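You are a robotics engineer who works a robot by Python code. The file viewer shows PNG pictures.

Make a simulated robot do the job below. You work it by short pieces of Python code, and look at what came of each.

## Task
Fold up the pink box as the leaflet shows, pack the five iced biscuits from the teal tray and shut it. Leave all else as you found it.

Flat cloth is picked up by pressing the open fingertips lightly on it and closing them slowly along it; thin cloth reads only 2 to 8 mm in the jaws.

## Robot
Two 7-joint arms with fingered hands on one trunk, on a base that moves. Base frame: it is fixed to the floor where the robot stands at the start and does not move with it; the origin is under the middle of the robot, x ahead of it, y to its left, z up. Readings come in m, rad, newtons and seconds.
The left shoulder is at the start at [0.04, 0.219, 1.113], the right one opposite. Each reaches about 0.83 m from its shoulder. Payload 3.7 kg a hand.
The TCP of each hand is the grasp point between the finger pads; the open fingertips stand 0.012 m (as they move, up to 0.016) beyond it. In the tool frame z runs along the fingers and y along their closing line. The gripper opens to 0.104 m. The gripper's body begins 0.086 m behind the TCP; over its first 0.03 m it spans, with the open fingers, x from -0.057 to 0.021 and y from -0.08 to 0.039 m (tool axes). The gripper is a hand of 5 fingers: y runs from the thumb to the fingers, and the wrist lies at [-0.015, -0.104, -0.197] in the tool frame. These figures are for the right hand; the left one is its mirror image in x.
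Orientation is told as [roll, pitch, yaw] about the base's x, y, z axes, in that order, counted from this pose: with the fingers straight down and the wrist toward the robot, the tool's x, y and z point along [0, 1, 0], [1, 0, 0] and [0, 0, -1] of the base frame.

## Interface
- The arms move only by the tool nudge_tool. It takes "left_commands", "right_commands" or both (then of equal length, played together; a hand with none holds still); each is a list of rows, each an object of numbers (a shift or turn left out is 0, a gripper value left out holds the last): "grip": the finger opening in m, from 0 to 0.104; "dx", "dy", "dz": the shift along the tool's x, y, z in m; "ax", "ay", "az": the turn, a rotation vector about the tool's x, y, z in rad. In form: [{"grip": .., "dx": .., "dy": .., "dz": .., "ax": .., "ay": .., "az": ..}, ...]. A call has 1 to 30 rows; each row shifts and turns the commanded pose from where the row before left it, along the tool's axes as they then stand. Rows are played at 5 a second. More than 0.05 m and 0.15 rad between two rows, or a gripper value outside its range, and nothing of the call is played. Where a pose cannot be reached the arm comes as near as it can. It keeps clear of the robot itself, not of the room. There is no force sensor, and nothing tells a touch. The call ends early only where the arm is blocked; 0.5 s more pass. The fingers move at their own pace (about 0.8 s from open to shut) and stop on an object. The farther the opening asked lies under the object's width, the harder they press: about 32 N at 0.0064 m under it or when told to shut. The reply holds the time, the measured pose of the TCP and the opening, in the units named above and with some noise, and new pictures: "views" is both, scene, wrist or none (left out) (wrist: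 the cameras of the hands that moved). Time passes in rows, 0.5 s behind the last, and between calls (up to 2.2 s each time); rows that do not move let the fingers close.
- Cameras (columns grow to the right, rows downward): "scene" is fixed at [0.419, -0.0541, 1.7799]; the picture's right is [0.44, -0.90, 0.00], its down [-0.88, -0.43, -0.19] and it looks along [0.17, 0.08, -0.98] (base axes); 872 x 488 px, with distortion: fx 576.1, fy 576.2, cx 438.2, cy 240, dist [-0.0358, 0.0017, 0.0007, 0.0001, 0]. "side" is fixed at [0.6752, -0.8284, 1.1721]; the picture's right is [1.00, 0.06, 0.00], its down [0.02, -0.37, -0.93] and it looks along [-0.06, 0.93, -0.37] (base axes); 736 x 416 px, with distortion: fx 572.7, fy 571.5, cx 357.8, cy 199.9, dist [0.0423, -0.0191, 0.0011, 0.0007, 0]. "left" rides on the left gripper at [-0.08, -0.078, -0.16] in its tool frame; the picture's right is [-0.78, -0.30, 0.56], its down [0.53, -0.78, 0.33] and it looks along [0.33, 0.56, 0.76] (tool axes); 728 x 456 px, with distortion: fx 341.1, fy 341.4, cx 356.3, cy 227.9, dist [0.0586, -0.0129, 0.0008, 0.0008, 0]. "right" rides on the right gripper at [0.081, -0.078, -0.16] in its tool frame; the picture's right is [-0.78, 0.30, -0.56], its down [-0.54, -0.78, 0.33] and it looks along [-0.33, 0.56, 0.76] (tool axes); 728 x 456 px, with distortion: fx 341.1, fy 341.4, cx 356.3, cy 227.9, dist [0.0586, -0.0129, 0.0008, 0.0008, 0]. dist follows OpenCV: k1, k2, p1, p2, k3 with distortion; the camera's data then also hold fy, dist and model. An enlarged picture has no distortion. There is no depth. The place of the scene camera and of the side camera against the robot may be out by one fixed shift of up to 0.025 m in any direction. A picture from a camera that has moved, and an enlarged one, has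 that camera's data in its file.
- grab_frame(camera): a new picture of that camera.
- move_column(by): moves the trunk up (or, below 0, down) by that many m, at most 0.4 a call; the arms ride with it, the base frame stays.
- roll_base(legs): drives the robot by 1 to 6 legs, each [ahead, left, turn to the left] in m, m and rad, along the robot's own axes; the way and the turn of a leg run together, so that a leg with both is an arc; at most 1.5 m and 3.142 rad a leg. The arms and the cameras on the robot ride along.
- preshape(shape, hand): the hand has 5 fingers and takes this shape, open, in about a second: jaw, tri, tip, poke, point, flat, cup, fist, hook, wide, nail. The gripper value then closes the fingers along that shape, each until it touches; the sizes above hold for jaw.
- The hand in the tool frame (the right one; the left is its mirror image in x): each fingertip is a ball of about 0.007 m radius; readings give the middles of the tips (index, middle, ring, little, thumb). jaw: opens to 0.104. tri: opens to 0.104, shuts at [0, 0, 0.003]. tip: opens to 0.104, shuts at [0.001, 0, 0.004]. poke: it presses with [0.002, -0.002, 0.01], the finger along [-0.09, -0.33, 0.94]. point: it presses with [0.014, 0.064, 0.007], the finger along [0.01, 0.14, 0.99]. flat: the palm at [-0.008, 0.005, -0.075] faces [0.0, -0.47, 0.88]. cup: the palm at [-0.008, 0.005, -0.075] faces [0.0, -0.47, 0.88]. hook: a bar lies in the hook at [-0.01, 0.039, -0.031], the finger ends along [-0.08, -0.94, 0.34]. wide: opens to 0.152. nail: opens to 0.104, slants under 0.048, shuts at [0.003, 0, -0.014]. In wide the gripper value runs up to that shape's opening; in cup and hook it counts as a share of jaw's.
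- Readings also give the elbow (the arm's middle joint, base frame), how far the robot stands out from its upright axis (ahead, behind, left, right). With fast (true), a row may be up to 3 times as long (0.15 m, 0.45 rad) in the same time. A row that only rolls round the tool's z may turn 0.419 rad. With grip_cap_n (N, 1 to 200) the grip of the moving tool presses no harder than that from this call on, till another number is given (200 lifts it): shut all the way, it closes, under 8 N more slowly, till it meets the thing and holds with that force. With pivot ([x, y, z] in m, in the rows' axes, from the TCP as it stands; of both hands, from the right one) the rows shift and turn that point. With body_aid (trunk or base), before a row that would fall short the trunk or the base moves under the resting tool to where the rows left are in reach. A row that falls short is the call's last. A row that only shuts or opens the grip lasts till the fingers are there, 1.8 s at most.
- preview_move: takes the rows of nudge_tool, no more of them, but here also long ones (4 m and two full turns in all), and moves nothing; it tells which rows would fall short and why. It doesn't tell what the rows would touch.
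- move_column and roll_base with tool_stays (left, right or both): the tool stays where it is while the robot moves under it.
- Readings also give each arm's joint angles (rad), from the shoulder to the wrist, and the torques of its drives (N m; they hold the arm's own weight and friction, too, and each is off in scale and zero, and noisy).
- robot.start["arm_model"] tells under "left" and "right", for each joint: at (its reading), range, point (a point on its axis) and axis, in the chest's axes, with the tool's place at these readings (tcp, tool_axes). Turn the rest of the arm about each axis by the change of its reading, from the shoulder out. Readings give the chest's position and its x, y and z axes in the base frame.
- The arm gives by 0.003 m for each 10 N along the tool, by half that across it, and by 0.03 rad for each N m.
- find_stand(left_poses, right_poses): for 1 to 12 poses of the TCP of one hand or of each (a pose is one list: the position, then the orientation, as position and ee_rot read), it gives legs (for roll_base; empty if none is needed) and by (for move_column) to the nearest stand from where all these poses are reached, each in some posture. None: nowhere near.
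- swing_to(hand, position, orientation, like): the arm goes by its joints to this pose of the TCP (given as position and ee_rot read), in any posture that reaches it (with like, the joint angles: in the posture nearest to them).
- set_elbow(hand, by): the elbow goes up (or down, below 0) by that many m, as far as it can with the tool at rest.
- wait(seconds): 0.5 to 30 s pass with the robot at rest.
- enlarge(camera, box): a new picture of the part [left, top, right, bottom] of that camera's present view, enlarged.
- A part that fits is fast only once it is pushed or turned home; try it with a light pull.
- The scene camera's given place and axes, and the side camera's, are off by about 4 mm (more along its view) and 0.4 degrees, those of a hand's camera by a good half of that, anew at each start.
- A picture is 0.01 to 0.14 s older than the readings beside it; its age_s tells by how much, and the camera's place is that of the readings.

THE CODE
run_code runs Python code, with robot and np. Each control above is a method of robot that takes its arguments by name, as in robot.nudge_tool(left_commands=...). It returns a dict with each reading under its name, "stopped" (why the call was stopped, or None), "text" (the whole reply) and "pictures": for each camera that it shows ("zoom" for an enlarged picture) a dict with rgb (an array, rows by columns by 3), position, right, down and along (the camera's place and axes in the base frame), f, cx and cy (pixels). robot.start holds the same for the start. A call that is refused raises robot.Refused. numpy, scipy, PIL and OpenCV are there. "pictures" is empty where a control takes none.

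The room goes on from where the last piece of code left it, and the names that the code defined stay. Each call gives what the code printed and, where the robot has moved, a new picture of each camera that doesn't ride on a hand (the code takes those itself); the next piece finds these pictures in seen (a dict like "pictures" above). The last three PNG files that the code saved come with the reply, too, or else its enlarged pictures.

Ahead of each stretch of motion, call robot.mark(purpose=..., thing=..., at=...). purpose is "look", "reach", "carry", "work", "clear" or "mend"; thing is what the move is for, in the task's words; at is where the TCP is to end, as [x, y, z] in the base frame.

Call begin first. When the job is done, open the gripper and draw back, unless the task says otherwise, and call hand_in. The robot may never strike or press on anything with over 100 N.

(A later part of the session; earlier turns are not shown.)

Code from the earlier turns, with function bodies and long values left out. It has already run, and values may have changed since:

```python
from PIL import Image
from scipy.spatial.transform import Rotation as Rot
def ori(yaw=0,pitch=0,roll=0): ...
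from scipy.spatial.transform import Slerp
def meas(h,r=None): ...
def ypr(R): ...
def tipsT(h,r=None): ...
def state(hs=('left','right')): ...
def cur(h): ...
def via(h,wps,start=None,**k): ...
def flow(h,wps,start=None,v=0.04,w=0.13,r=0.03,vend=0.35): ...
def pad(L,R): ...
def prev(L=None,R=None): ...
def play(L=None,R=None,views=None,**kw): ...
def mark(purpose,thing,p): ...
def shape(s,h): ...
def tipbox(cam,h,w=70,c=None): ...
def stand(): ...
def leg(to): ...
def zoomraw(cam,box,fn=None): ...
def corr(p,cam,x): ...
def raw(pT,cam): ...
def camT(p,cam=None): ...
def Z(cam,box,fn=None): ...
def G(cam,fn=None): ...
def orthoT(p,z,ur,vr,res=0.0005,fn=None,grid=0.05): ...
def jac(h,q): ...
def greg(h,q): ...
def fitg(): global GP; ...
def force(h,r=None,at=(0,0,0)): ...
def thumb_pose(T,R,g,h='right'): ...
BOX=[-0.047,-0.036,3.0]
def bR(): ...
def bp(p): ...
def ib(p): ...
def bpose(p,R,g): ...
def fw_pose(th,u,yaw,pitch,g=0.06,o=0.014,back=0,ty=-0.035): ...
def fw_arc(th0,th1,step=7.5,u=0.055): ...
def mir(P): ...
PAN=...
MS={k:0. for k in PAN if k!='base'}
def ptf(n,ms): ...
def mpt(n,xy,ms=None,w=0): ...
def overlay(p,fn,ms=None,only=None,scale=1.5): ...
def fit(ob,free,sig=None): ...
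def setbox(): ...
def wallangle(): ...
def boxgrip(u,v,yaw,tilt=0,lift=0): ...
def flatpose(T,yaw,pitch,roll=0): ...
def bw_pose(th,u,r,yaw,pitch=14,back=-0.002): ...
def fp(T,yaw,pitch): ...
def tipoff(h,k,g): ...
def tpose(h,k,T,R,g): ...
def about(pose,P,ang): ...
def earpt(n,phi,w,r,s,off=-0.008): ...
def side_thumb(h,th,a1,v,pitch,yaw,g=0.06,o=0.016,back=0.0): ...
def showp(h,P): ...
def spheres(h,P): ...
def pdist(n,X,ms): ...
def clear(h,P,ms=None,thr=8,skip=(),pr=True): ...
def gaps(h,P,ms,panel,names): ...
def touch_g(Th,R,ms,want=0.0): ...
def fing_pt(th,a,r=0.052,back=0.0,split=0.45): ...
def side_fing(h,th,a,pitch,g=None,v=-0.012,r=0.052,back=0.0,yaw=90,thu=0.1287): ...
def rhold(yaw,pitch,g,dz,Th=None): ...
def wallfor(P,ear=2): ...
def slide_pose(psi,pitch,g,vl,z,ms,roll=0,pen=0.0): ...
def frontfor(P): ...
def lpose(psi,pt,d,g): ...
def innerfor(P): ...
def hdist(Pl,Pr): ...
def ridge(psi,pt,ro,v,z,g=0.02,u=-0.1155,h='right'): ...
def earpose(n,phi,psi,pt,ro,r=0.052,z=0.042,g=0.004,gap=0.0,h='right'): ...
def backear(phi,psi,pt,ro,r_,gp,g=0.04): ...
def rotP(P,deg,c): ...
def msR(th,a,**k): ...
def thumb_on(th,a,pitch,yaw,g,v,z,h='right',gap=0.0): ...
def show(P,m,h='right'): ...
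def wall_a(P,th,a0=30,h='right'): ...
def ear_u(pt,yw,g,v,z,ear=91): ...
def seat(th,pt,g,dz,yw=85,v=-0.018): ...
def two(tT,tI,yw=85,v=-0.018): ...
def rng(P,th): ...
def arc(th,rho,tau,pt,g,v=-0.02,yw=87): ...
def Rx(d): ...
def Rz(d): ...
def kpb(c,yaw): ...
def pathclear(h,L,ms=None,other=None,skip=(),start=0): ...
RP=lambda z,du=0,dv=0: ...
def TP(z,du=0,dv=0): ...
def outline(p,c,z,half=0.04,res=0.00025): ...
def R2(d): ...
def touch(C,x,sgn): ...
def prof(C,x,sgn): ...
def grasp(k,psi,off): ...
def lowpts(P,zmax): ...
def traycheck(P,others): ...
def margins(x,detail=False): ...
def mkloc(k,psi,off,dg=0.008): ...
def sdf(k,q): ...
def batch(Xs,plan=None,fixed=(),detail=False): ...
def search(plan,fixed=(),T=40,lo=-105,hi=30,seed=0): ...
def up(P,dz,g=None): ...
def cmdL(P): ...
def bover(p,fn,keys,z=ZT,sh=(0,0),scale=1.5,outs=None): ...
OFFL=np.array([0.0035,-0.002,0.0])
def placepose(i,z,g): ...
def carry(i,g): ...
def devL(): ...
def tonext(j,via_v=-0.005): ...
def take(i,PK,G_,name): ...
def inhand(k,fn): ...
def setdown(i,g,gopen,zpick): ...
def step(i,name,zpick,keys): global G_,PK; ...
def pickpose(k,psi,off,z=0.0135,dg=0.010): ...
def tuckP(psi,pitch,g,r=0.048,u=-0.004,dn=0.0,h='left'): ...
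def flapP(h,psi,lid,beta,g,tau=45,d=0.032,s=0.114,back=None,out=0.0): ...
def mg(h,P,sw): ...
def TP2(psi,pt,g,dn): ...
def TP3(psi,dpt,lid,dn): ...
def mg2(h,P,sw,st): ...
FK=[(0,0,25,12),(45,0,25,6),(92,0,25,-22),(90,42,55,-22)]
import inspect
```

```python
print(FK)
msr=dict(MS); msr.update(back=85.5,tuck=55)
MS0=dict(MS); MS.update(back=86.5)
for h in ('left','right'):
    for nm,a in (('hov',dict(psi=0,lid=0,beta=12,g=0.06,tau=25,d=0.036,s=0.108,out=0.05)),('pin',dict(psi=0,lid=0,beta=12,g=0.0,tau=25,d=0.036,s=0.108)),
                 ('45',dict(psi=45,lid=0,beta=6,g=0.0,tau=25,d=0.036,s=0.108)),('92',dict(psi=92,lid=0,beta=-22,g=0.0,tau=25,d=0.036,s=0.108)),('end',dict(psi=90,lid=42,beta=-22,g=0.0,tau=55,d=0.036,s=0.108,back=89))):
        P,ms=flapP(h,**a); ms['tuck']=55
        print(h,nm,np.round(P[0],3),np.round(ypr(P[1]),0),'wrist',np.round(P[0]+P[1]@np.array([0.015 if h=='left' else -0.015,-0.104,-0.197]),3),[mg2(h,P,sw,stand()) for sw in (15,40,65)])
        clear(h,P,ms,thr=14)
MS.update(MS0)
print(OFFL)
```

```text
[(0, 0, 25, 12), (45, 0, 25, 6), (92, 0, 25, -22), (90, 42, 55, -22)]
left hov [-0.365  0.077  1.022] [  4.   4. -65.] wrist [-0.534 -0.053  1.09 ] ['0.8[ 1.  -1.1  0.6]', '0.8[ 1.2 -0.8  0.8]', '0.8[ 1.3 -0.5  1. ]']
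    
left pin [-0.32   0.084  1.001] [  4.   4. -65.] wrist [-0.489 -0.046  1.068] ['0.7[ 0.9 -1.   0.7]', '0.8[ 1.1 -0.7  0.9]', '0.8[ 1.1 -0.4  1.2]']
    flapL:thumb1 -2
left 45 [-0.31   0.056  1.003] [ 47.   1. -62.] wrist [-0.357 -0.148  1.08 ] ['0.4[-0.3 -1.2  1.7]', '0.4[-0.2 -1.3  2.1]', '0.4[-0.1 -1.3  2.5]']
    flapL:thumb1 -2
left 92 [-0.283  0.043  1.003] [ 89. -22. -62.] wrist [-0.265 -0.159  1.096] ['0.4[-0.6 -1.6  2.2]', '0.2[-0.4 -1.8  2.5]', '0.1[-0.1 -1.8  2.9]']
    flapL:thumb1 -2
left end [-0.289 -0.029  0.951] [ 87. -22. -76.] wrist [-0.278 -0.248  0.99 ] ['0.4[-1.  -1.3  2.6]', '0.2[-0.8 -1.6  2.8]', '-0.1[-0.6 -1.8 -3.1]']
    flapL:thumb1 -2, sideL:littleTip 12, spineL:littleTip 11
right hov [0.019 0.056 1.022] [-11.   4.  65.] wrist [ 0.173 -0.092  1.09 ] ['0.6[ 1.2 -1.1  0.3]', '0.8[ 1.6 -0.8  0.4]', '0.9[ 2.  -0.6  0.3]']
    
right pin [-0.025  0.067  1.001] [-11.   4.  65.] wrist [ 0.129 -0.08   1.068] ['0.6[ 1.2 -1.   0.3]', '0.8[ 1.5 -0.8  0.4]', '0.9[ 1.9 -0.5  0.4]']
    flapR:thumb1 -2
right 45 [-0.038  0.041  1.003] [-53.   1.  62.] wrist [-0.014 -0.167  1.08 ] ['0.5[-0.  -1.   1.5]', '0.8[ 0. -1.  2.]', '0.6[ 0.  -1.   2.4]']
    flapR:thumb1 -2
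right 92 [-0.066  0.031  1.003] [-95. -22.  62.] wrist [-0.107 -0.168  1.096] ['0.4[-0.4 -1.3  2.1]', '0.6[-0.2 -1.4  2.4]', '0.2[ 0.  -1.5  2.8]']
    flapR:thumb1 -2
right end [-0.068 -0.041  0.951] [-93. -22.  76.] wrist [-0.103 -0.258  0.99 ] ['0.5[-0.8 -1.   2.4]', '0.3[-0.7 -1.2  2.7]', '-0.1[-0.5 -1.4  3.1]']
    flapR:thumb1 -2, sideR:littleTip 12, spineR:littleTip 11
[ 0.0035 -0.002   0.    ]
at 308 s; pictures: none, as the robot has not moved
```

```python
MS0=dict(MS); MS.update(back=86.5)
HL,msr=flapP('left',0,0,12,0.06,tau=25,d=0.036,s=0.108,out=0.055); HR,_=flapP('right',0,0,12,0.06,tau=25,d=0.036,s=0.108,out=0.055)
MS.update(MS0); msr['tuck']=55
c=cur('left'); print(np.round(c[0],3))
w1=(c[0]+np.array([0,-0.012,0.018]),c[1],0.07)
w2=(c[0]+np.array([-0.015,-0.06,0.03]),c[1],0.07)
mid=Slerp([0,1],Rot.from_matrix([c[1],HL[1]]))
w3=(np.array([-0.32,-0.035,1.06]),mid(0.6).as_matrix(),0.06)
w4=(np.array([-0.385,0.03,1.035]),mid(0.95).as_matrix(),0.06)
L0=[(c[0]+np.array([0,0,0.004]),c[1],0.02),(c[0]+np.array([0,-0.004,0.011]),c[1],0.045),w1]
L=L0+flow('left',[w2,w3,w4,cmdL(HL)],start=w1,v=0.04,w=0.13)
print(len(L)); pathclear('left',L,msr)
Rr=flow('right',[(HR[0]+np.array([0.03,-0.03,0.03]),HR[1],0.06),HR],v=0.02,w=0.07)
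Rr=[cur('right')]*(len(L)-len(Rr))+Rr if len(Rr)<len(L) else Rr
print(len(Rr)); pathclear('right',Rr,msr,other=L)
rr=prev(L,Rr)
```

```text
[-0.181  0.024  1.031]
19
0:tuck/middle1 10 | 1:tuck/ringTip -2 | 2:tuck/middleTip 4 | 3:tuck/middleTip 26 | 4:tuck/middleTip 49 | 5:tuck/middleTip 45 | 6:tuck/middleTip 42 | 7:tuck/middleTip 38 | 8:tuck/middleTip 40 | 9:tuck/indexTip 43 | 10:tuck/indexTip 47 | 11:tuck/indexTip 53 | 12:tuck/indexTip 59 | 13:tuck/indexTip 64 | 14:flapL/middleTip 55 | 15:flapL/middleTip 48 | 16:flapL/indexTip 42 | 17:flapL/indexTip 35 | 18:flapL/indexTip 38
21
0:tuck/indexTip 154 hands 221 | 1:tuck/indexTip 149 hands 215 | 2:tuck/indexTip 144 hands 210 | 3:tuck/indexTip 140 hands 214 | 4:tuck/indexTip 136 hands 232 | 5:tuck/indexTip 132 hands 250 | 6:tuck/indexTip 129 hands 267 | 7:flapR/middleTip 126 hands 285 | 8:flapR/middleTip 118 hands 303 | 9:flapR/middleTip 111 hands 320 | 10:flapR/middleTip 105 hands 332 | 11:flapR/middleTip 98 hands 345 | 12:flapR/middleTip 92 hands 356 | 13:flapR/middleTip 86 hands 368 | 14:flapR/middleTip 80 hands 380 | 15:flapR/middleTip 75 hands 393 | 16:flapR/middleTip 70 hands 402 | 17:flapR/middleTip 59 hands 391 | 18:flapR/middleTip 45 hands 377 | 19:flapR/indexTip 37 hands 368 | 20:flapR/indexTip 34 hands 363
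every row is in reach
left fingertips at the last pose, as now bent (base frame): [[0.535, 0.131, 1.028], [0.529, 0.137, 1.015], [0.521, 0.143, 1.002], [0.51, 0.156, 0.993], [0.524, 0.124, 1.024]]
right fingertips at the last pose, as now bent (base frame): [[0.792, -0.164, 1.027], [0.796, -0.17, 1.011], [0.802, -0.179, 0.999], [0.812, -0.193, 0.99], [0.744, -0.192, 1.02]]
at 308 s; pictures: scene, side
```

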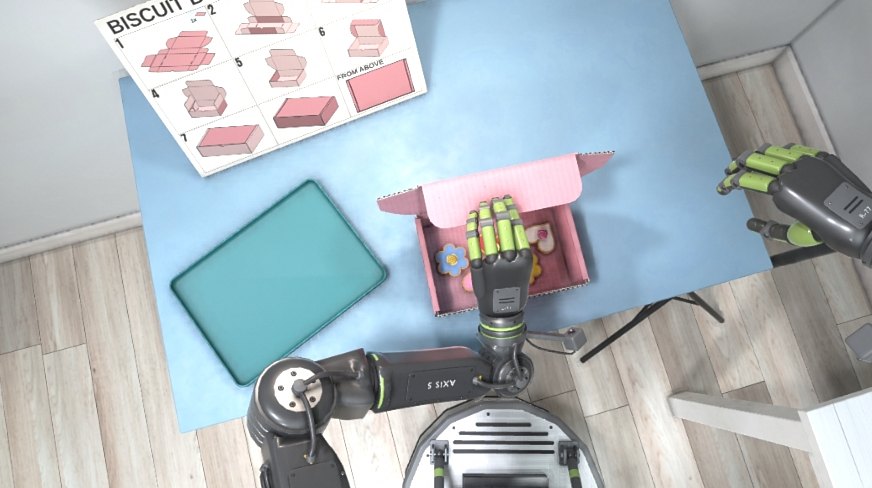

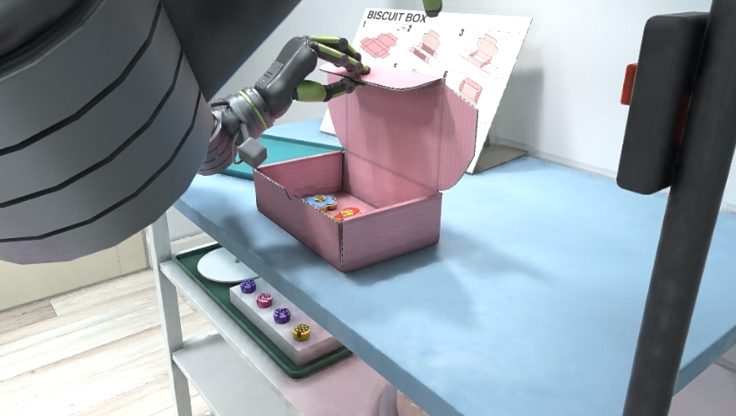

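```python
Rr=flow('right',[(HR[0]+np.array([0.025,-0.03,0.03]),HR[1],0.06),HR],v=0.025,w=0.085)
Rr=[cur('right')]*max(0,len(L)-len(Rr))+Rr
print(len(L),len(Rr))
mark('reach','dust flaps of the pink box',HL[0])
r=play(L,Rr,views='wrist',grip_cap_n=25)
state()
pS=Z('scene',[340,100,720,360],'a.png'); pD=Z('side',[200,0,560,300],'b.png')
pl=camT(r['pictures']['left'],'left'); pr=camT(r['pictures']['right'],'right')
Image.fromarray(np.vstack([pl['rgb'],pr['rgb']])).save('c.png')
```

```text
19 19
t 313.2 stopped None base [-0.2505 -0.5479] hd -15.6 chest z 1.2119
left p [-0.3702  0.0756  1.0259] ypr [  4.    4.2 -64.7] dev mm [ 2.9 -2.7  1.3] deg 0.18 grip 0.0605 jaw
   q [1.367, 1.302, -1.709, 1.759, 0.323, -0.024, 2.402] tq [10.97, 3.01, 5.58, 1.47, -0.12, 0.5, -0.06] elb [-0.7155 -0.2717  1.1901]
   tips [[-5.5, 38.4, 3.6], [11.3, 37.4, 4.1], [28.5, 38.5, 0.4], [42.3, 40.3, -12.0], [0.5, -37.5, 2.9]]
right p [0.0254 0.0552 1.0201] ypr [-10.6   4.   64.5] dev mm [ 1.9  0.8 -4.5] deg 0.35 grip 0.0596 jaw
   q [0.86, 0.466, -0.539, 1.168, 1.574, -0.845, 0.377] tq [16.53, 2.22, 4.67, 5.53, 0.58, 0.64, 0.0] elb [ 0.158  -0.3832  1.0368]
   tips [[6.7, 36.6, 3.8], [-10.9, 37.9, 3.9], [-27.3, 37.5, -0.1], [-41.6, 40.0, -12.3], [-0.6, -37.8, 3.2]]
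at 313 s; pictures: scene, side, a.png, b.png, c.png
```

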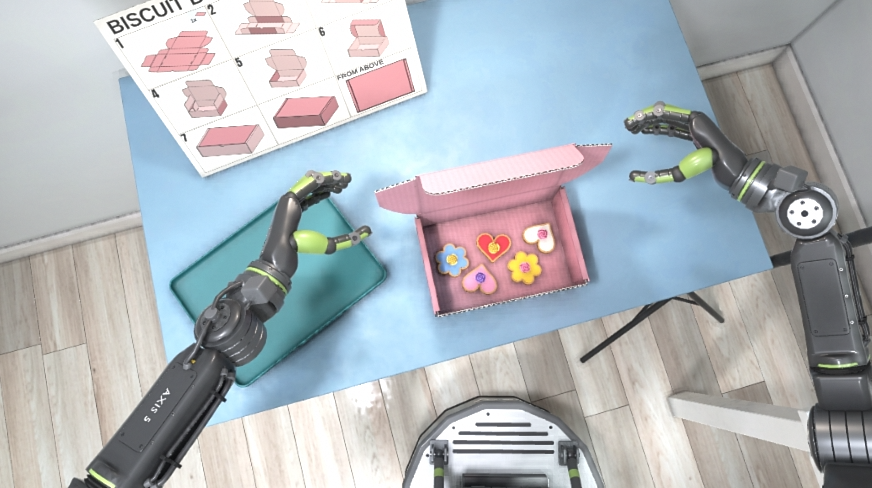

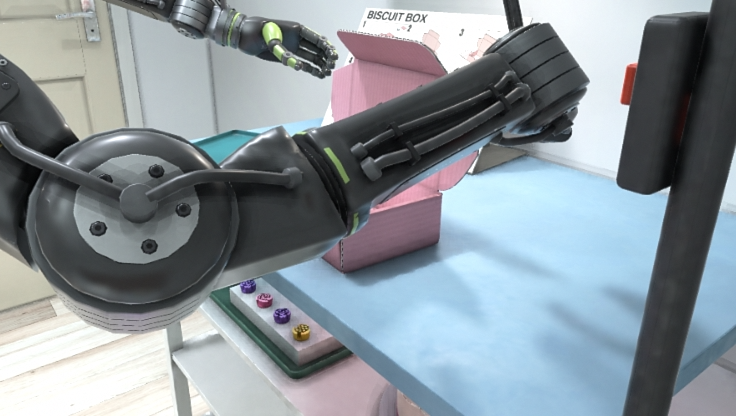

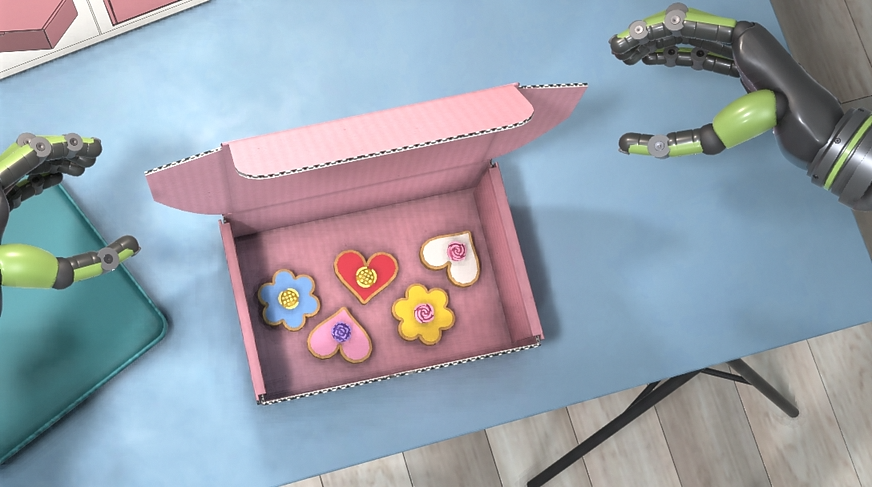

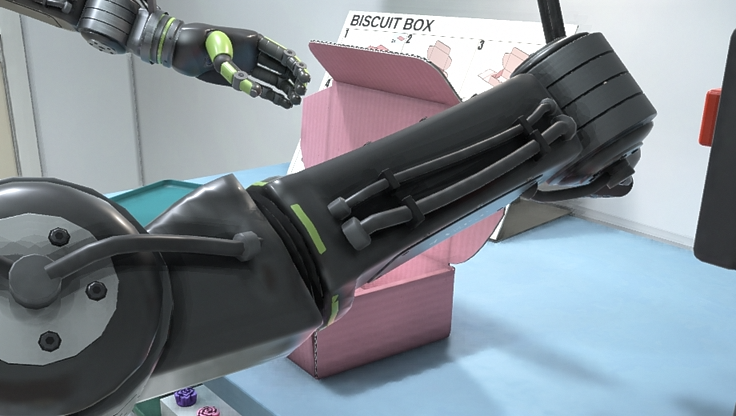

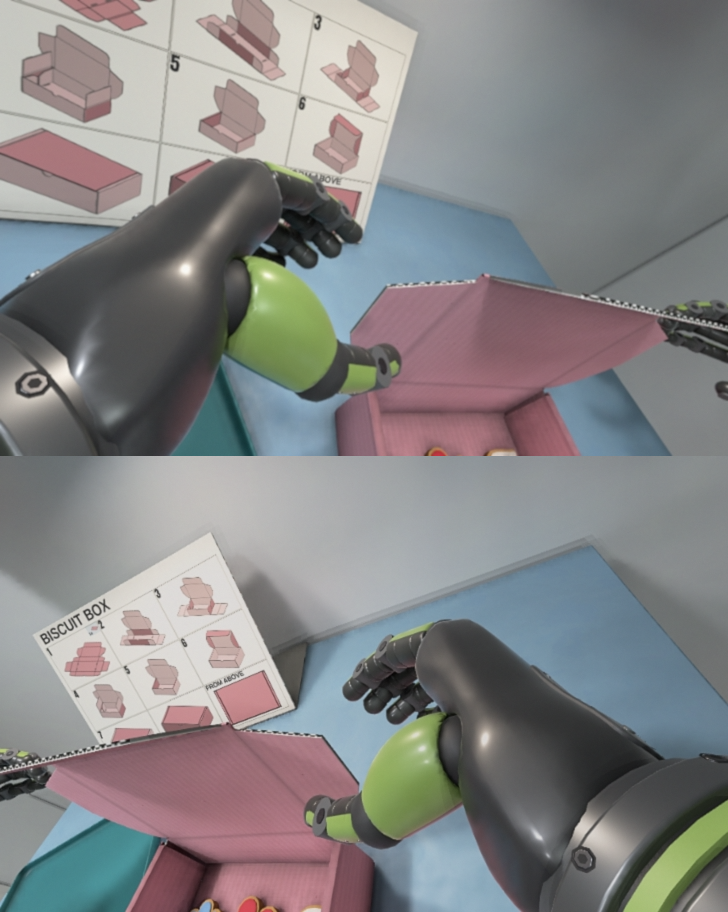

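```python
MS['tuck']=52
fit([(pS,(145,173),'flapL',(-169,267)),(pS,(587,84),'flapR',(169,267)),(pS,(519,84),'lid',(109,294)),(pS,(224,143),'lid',(-109,294)),(pS,(259,403),'front',(-117,-145)),(pS,(541,343),'front',(117,-145)),
 (pS,(495,160),'sideR',(189,78)),(pD,(310,42),'tuck',(-85,357)),(pS,(254,178),'tuck',(-85,357)),(pS,(508,129),'tuck',(85,357)),
 (pl,(388,286),'flapL',(-169,267)),(pr,(325,280),'flapR',(169,267)),(pl,(485,275),'lid',(-109,294)),(pr,(229,269),'lid',(109,294))],['u','v','yaw','back','lid','tuck','flapL','flapR'])
overlay(pS,'a.png',scale=1.2); overlay(pl,'b.png',scale=1.2); overlay(pr,'c.png',scale=1.2)
```

```text
{'u': -177.0, 'v': -10.8, 'yaw': -3.1, 'back': 96.7, 'lid': -17.5, 'tuck': 53.9, 'flapL': -2.2, 'flapR': -4.4} res mm [2.4 1.8 2.  2.5 2.6 2.2 1.6 3.2 8.8 4.2 2.5 2.9 3.9 3.1]
at 313 s; pictures: a.png, b.png, c.png
```

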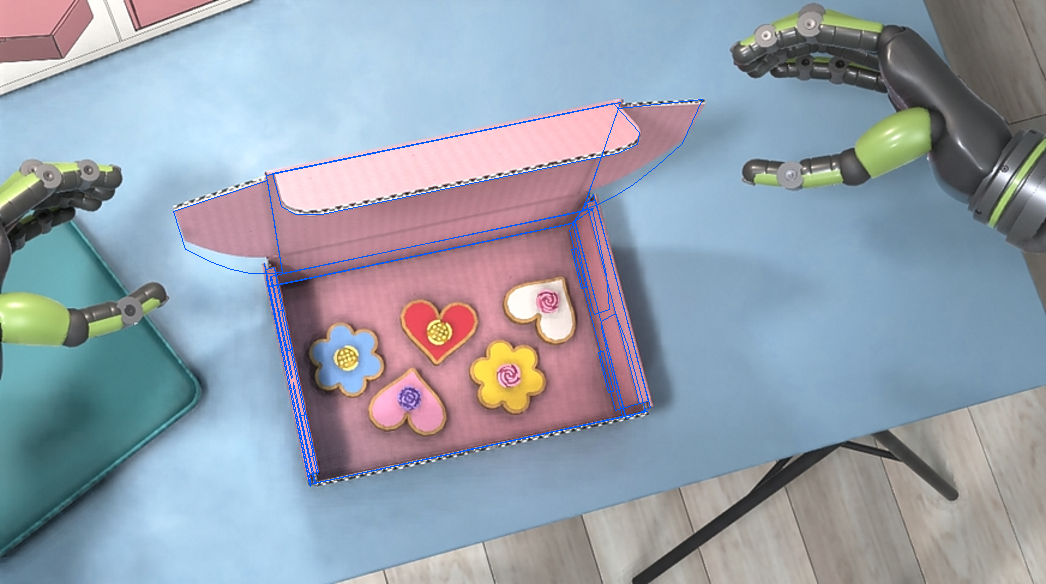

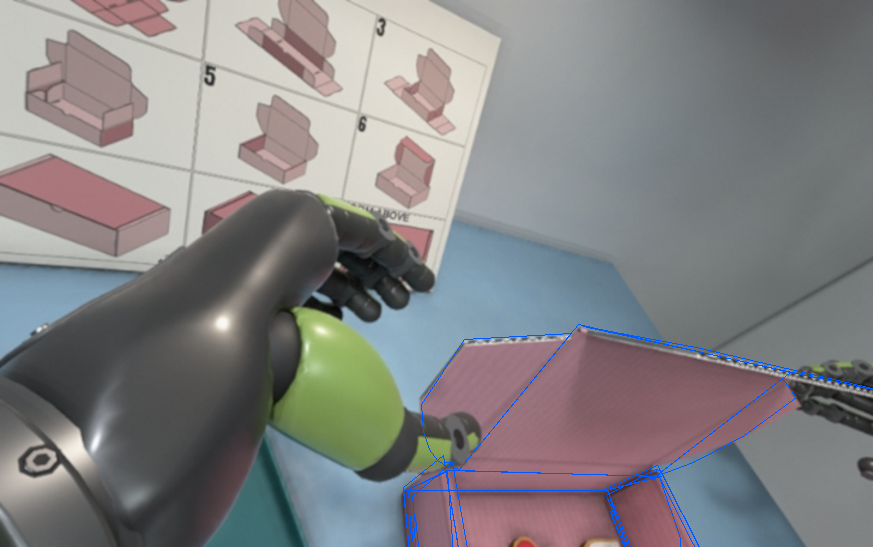

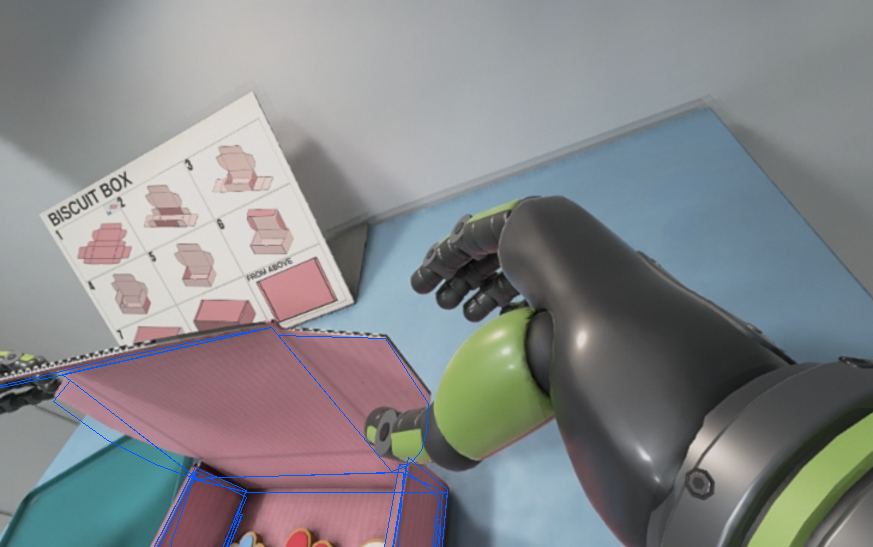

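```python
MS.update(back=86,lid=-0.5)
fit([(pS,(145,173),'flapL',(-169,267)),(pS,(587,84),'flapR',(169,267)),(pS,(519,84),'lid',(109,294)),(pS,(224,143),'lid',(-109,294)),(pS,(259,403),'front',(-117,-145)),(pS,(541,343),'front',(117,-145)),
 (pS,(495,160),'sideR',(189,78)),(pD,(310,42),'tuck',(-85,357)),
 (pl,(388,286),'flapL',(-169,267)),(pr,(325,280),'flapR',(169,267)),(pl,(485,275),'lid',(-109,294)),(pr,(229,269),'lid',(109,294))],['u','v','yaw','back','tuck','flapL','flapR'])
overlay(pS,'a.png',scale=1.2); overlay(pl,'b.png',scale=1.2); overlay(pr,'c.png',scale=1.2)
```

```text
{'u': -175.7, 'v': -11.0, 'yaw': -3.1, 'back': 85.3, 'tuck': 50.5, 'flapL': 0.2, 'flapR': -1.5} res mm [2.1 1.7 0.2 1.6 3.9 1.1 1.5 1.7 3.2 3.1 3.7 3.3]
at 313 s; pictures: a.png, b.png, c.png
```

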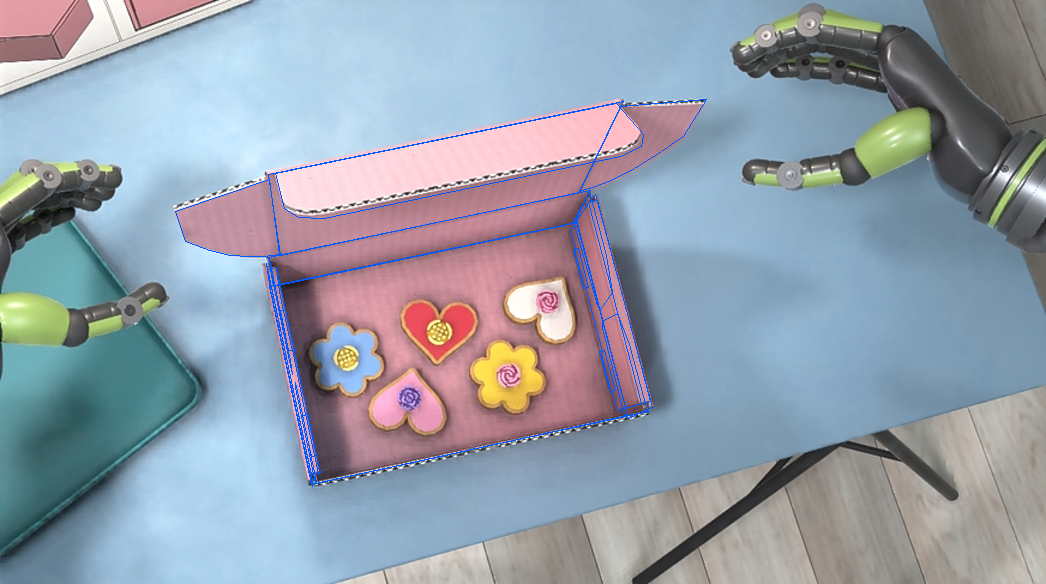

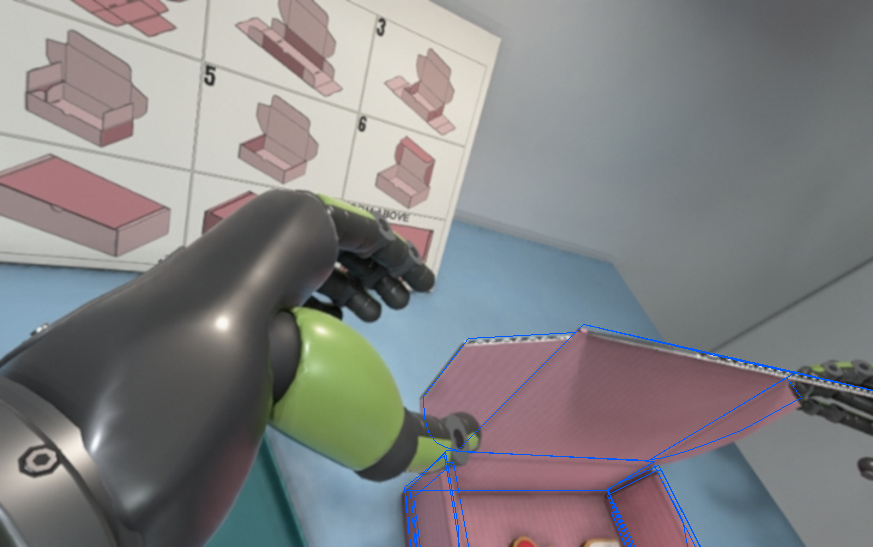

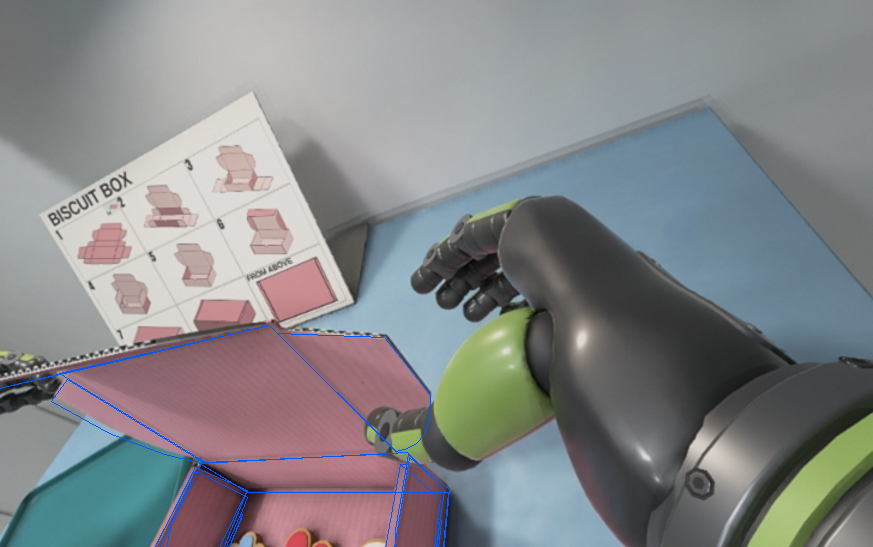

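```python
setbox() if len(inspect.signature(setbox).parameters)==0 else None
print(BOX)
MS['flapL']=MS['flapR']=0
OFF={'left':np.array([0.003,-0.0025,0.001]),'right':np.array([0.002,0.0,-0.0035])}
def cm(h,P): return (P[0]-OFF[h],P[1],P[2])
def fl(h,psi,lid,tau,beta,g=0.0,back=None,out=0.0,dn=0.0,d=0.036):
    P,ms=flapP(h,psi,lid,beta,g,tau=tau,d=d,s=0.108,back=back,out=out); return cm(h,up(P,-dn)),ms
AP={};FO={};LO={}
for h in ('left','right'):
    P,_=fl(h,0,-0.5,25,12,g=0.03); AP[h]=flow(h,[P],v=0.02,w=0.1)
    AP[h]+=[(P[0],P[1],0.0)]
    FO[h]=[]
    for t in np.linspace(0,1,15)[1:]:
        e=0.35*t+0.65*t*t*(3-2*t); psi=96*e
        FO[h].append(fl(h,psi,-0.5,25,np.interp(psi,[0,15,45,96],[12,16,6,-20]),back=85.3+1.5*e)[0])
    LO[h]=[]
    for t in np.linspace(0,1,11)[1:]:
        e=0.35*t+0.65*t*t*(3-2*t)
        LO[h].append(fl(h,96-4*e,-0.5+42.5*e,25+30*e,-20-2*e,back=86.8+2.2*min(1,3*e),dn=0.001)[0])
    print(h,len(AP[h])); pathclear(h,AP[h])
rr=prev(AP['left']+FO['left']+LO['left'],AP['right']+FO['right']+LO['right'])
print(rr['text'])
print([hdist(a,b) for a,b in zip(FO['left'][-3:]+LO['left'][-2:],FO['right'][-3:]+LO['right'][-2:])])
```

```text
[-0.17573329332775692, -0.010999808066382278, -3.062725147301736]
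left 6
0:flapL/indexTip 28 | 1:flapL/indexTip 18 | 2:flapL/indexTip 15 | 3:flapL/thumb1 14 | 4:flapL/thumb1 10 | 5:flapL/thumb1 -4
right 6
0:flapR/indexTip 22 | 1:flapR/indexTip 14 | 2:flapR/indexTip 12 | 3:flapR/indexTip 13 | 4:flapR/indexTip 13 | 5:flapR/middleTip -2
every row is in reach
left fingertips at the last pose, as now bent (base frame): [[0.496, 0.037, 0.95], [0.494, 0.034, 0.934], [0.487, 0.03, 0.918], [0.472, 0.026, 0.906], [0.518, -0.036, 0.953]]
right fingertips at the last pose, as now bent (base frame): [[0.672, -0.189, 0.951], [0.669, -0.191, 0.935], [0.663, -0.196, 0.92], [0.657, -0.21, 0.908], [0.607, -0.151, 0.954]]
every row is in reach
left fingertips at the last pose, as now bent (base frame): [[0.496, 0.037, 0.95], [0.494, 0.034, 0.934], [0.487, 0.03, 0.918], [0.472, 0.026, 0.906], [0.518, -0.036, 0.953]]
right fingertips at the last pose, as now bent (base frame): [[0.672, -0.189, 0.951], [0.669, -0.191, 0.935], [0.663, -0.196, 0.92], [0.657, -0.21, 0.908], [0.607, -0.151, 0.954]]
[(75, 'wrist', 'wrist'), (53, 'wrist', 'wrist'), (38, 'wrist', 'wrist'), (90, 'wrist', 'wrist'), (92, 'wrist', 'wrist')]
at 313 s; pictures: scene, side
```

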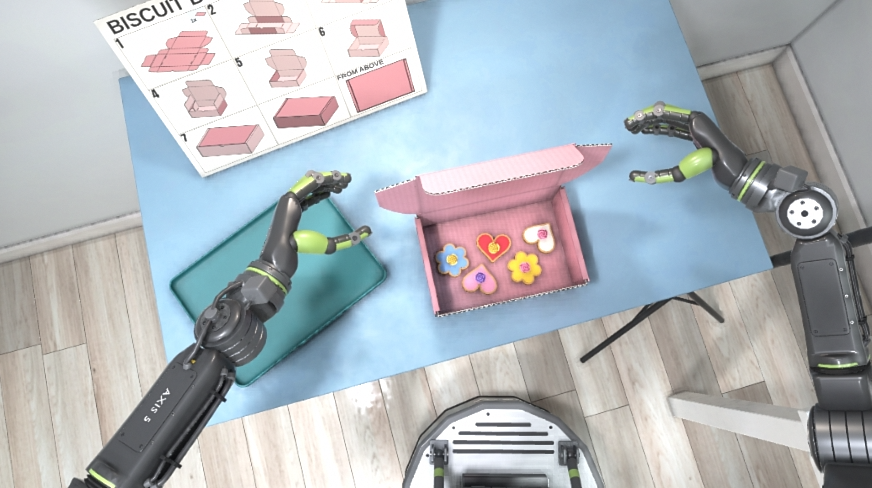

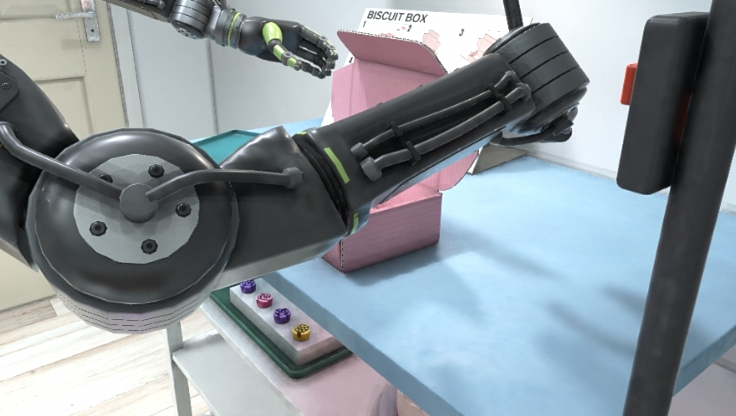

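```python
mark('reach','dust flaps of the pink box',AP['left'][-1][0])
r=play(AP['left'],AP['right'],views='wrist',grip_cap_n=20)
state(); print(force('left'),force('right'))
pS=Z('scene',[340,100,720,360],'a.png')
pl=camT(r['pictures']['left'],'left'); pr=camT(r['pictures']['right'],'right')
Image.fromarray(np.vstack([pl['rgb'],pr['rgb']])).save('c.png')
```

```text
t 316.6 stopped None base [-0.2505 -0.5479] hd -15.6 chest z 1.2122
left p [-0.3186  0.0867  0.9999] ypr [  7.7  -0.4 -64.1] dev mm [ 3.1 -3.5  0.1] deg 0.60 grip 0.0005 jaw
   q [1.267, 1.148, -1.623, 1.703, 0.255, -0.12, 2.468] tq [11.66, 3.99, 6.33, 0.8, -0.22, 0.12, 0.04] elb [-0.684  -0.2407  1.1681]
   tips [[-5.2, 5.5, 4.1], [11.8, 4.9, 2.4], [26.5, 4.2, 0.3], [42.7, 3.0, -11.6], [0.4, -8.6, 1.6]]
right p [-0.0232  0.0713  1.0013] ypr [-14.5  -0.8  64.5] dev mm [ 1.8 -0.5 -3. ] deg 0.31 grip 0.0 jaw
   q [0.873, 0.37, -0.599, 1.127, 1.492, -0.791, 0.443] tq [17.13, 2.23, 4.84, 4.78, 0.27, 0.79, -0.04] elb [ 0.1342 -0.3645  1.0315]
   tips [[1.7, 4.3, 4.2], [-11.6, 4.7, 2.5], [-28.1, 3.4, 0.2], [-42.7, 1.7, -12.0], [-0.3, -7.9, 1.6]]
[ 1.2 -0.9 -0. ] [-1.8 -0.   0.5]
at 317 s; pictures: scene, side, a.png, c.png
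```

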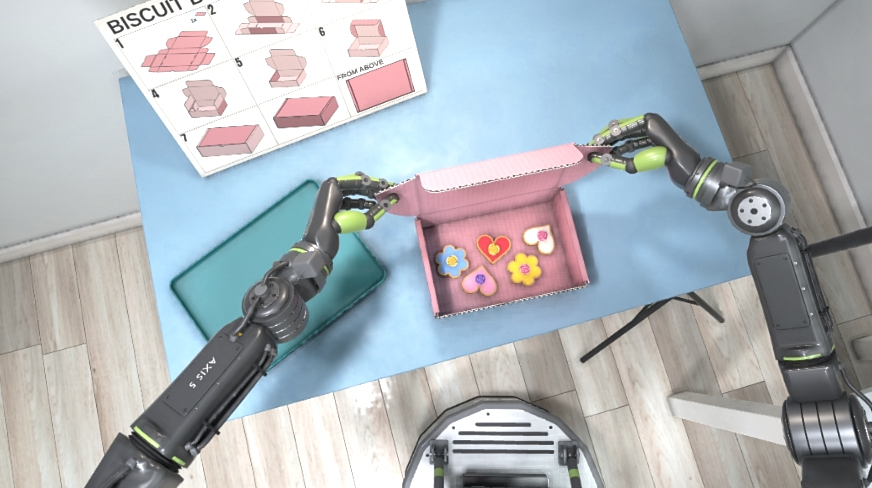

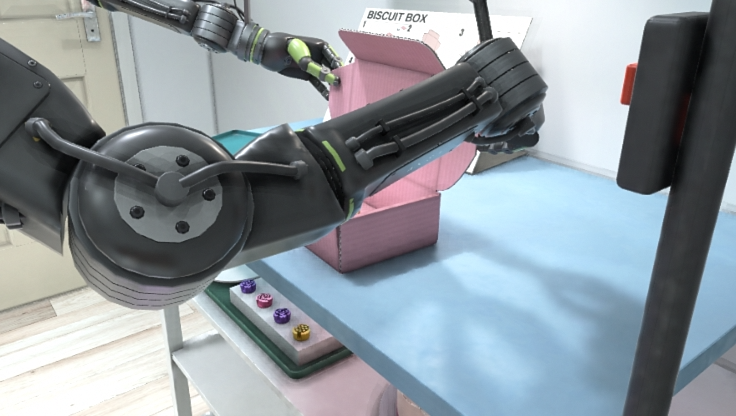

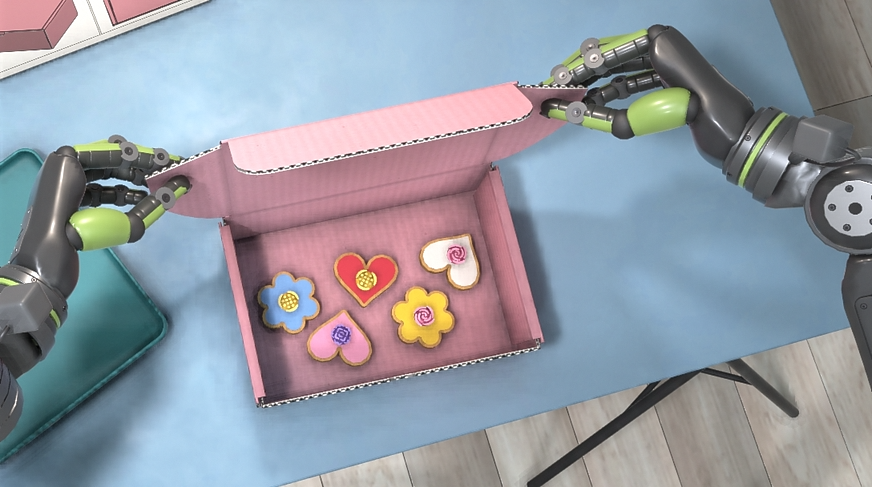

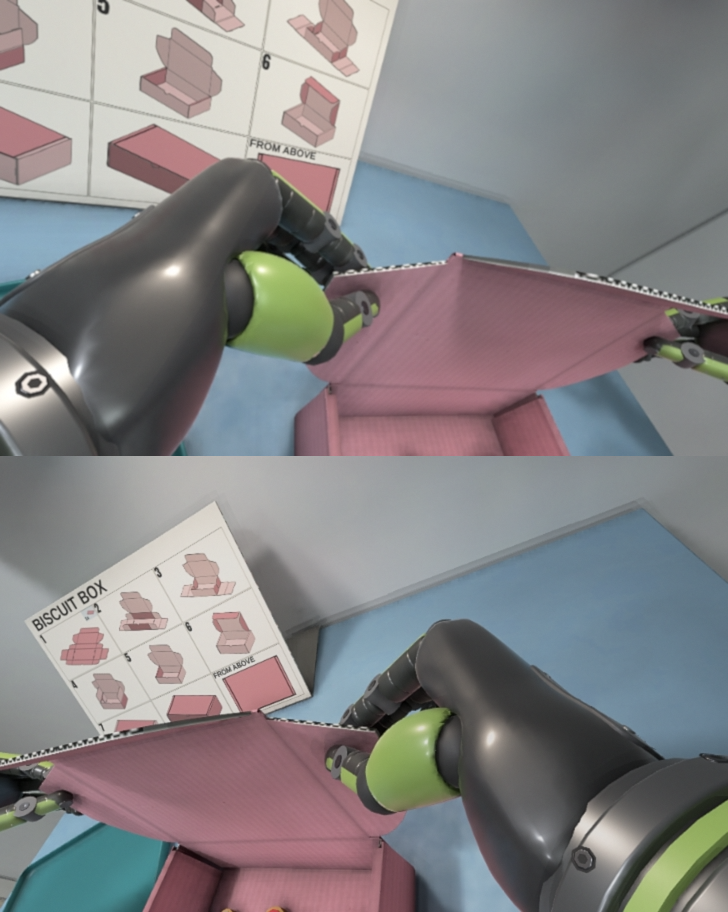

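```python
for h in ('left','right'):
    FO[h]=[fl(h,psi,-0.5,25,np.interp(psi,[0,15,45,94],[12,17,7,-22]),back=85.3+1.0*psi/94)[0] for psi in (2.5,7,13,20,27,34,41,46)]
mark('work','dust flaps of the pink box',FO['left'][-1][0])
r=play(FO['left'],FO['right'],views='wrist',grip_cap_n=20)
state(); print(force('left'),force('right'))
pS=Z('scene',[340,100,720,360],'a.png'); pD=Z('side',[200,0,560,300],'b.png')
pl=camT(r['pictures']['left'],'left'); pr=camT(r['pictures']['right'],'right')
Image.fromarray(np.vstack([pl['rgb'],pr['rgb']])).save('c.png')
```

```text
t 318.6 stopped None base [-0.2505 -0.5479] hd -15.6 chest z 1.2123
left p [-0.3102  0.0608  1.0033] ypr [ 48.6   0.4 -61.6] dev mm [0.9 0.4 1.1] deg 0.46 grip 0.0 jaw
   q [0.995, 0.92, -1.332, 2.084, -0.024, -1.395, 2.786] tq [11.54, 1.51, 4.88, 3.75, -1.1, 0.78, 0.03] elb [-0.6382 -0.2176  1.1002]
   tips [[-7.1, 3.5, 3.3], [10.8, 4.4, 2.6], [26.4, 4.5, 0.0], [42.7, 3.0, -11.6], [0.4, -8.6, 1.6]]
right p [-0.0348  0.0429  1.0045] ypr [-54.6   0.2  61.3] dev mm [ 3.9 -0.5 -2.2] deg 0.35 grip 0.0 jaw
   q [0.55, 0.216, -0.536, 1.756, -0.01, -1.028, 1.737] tq [13.96, -2.66, 1.85, 7.34, 0.11, 1.38, 0.21] elb [ 0.0717 -0.4142  0.9538]
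   tips [[6.5, 3.0, 3.9], [-10.5, 5.4, 3.3], [-27.3, 5.3, -0.1], [-43.3, 0.8, -13.0], [-0.3, -7.9, 1.6]]
[-3.1  0.9 -0.4] [ 3.2  1.6 -2.3]
at 319 s; pictures: scene, side, a.png, b.png, c.png
```

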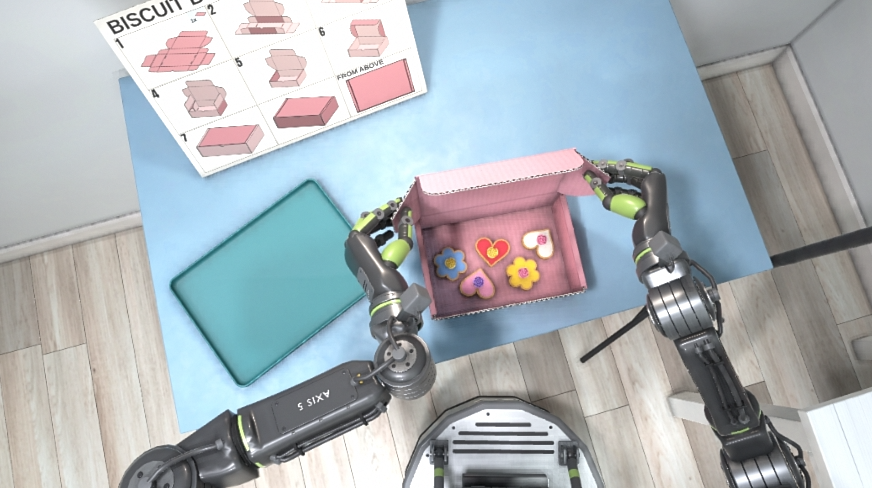

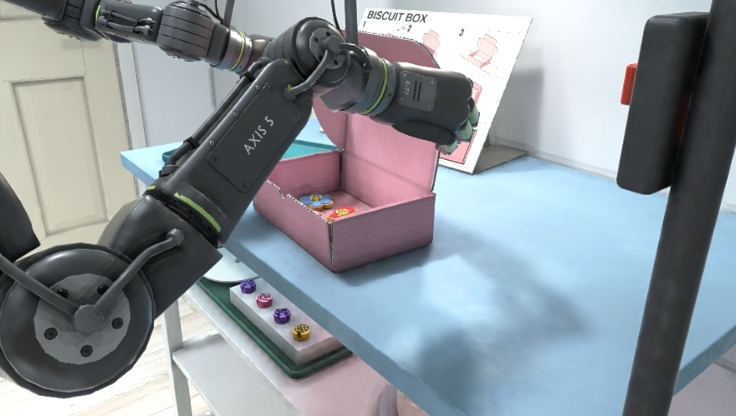

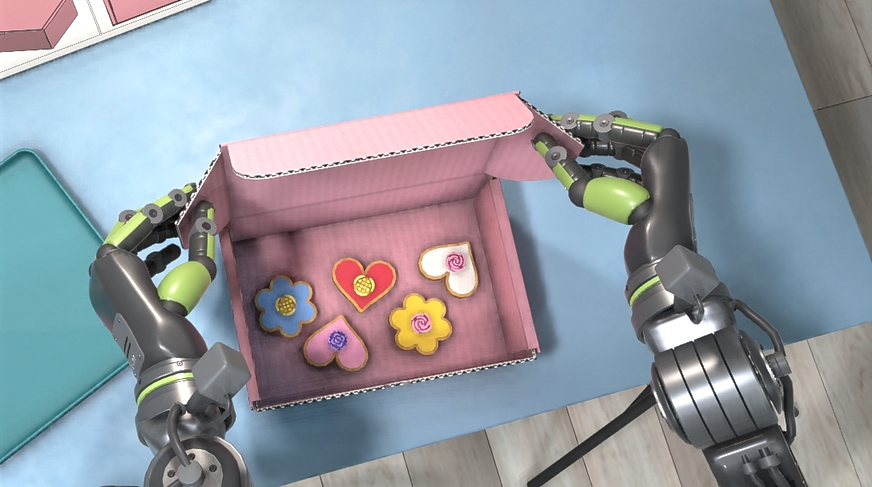

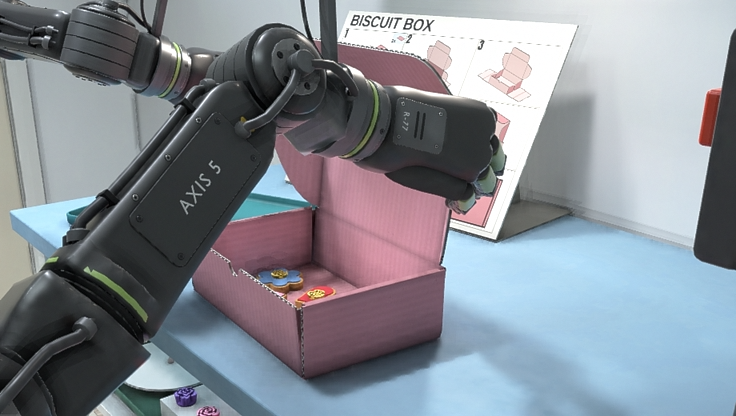

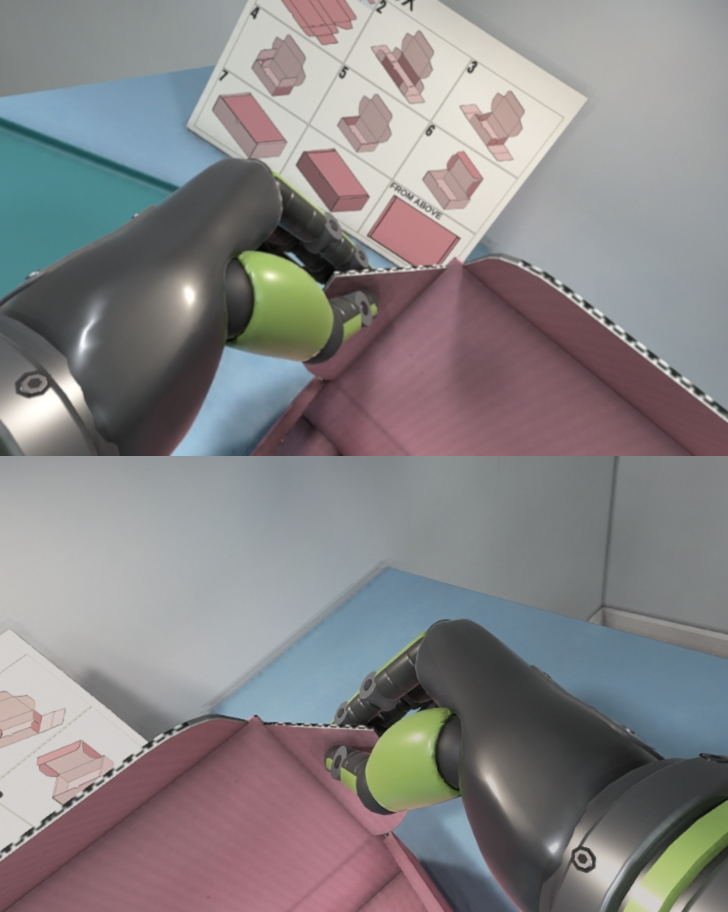

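```python
MS.update(flapL=46,flapR=46); MS1=dict(MS)
fit([(pS,(177,221),'flapL',(-169,267)),(pS,(584,146),'flapR',(169,267)),(pS,(519,93),'lid',(109,294)),(pS,(223,145),'lid',(-109,294)),(pS,(252,409),'front',(-117,-145)),(pS,(537,354),'front',(117,-145)),
 (pS,(497,177),'sideR',(189,78)),(pD,(306,378),'sideR',(120,-78)),(pD,(441,337),'sideR',(120,78)),(pD,(444,269),'sideR',(189,78)),
 (pl,(330,276),'flapL',(-169,267)),(pr,(378,273),'flapR',(169,267)),(pl,(457,259),'lid',(-109,294)),(pr,(255,260),'lid',(109,294))],['u','v','yaw','back','flapL','flapR'])
overlay(pS,'a.png',scale=1.2); overlay(pD,'b.png',scale=1.2)
def onflap(h):
    n='flapL' if h=='left' else 'flapR'; Rf,t=ptf(n,MS); p,R=meas(h); X=p+R@np.array([0,0,0.0035]); l=(X-t)@Rf*1e3
    return np.round([abs(l[0])-109,l[1]-145,l[2]],1)
print(onflap('left'),onflap('right'))
```

```text
{'u': -180.4, 'v': -17.7, 'yaw': -4.5, 'back': 84.7, 'flapL': 46.2, 'flapR': 38.8} res mm [4.6 1.6 1.1 2.6 4.2 1.8 3.3 2.7 0.4 2.3 7.3 1.9 4.9 2.7]
[ 33.8 108.2  -1.9] [ 35.1 109.7  -3.3]
at 319 s; pictures: a.png, b.png
```

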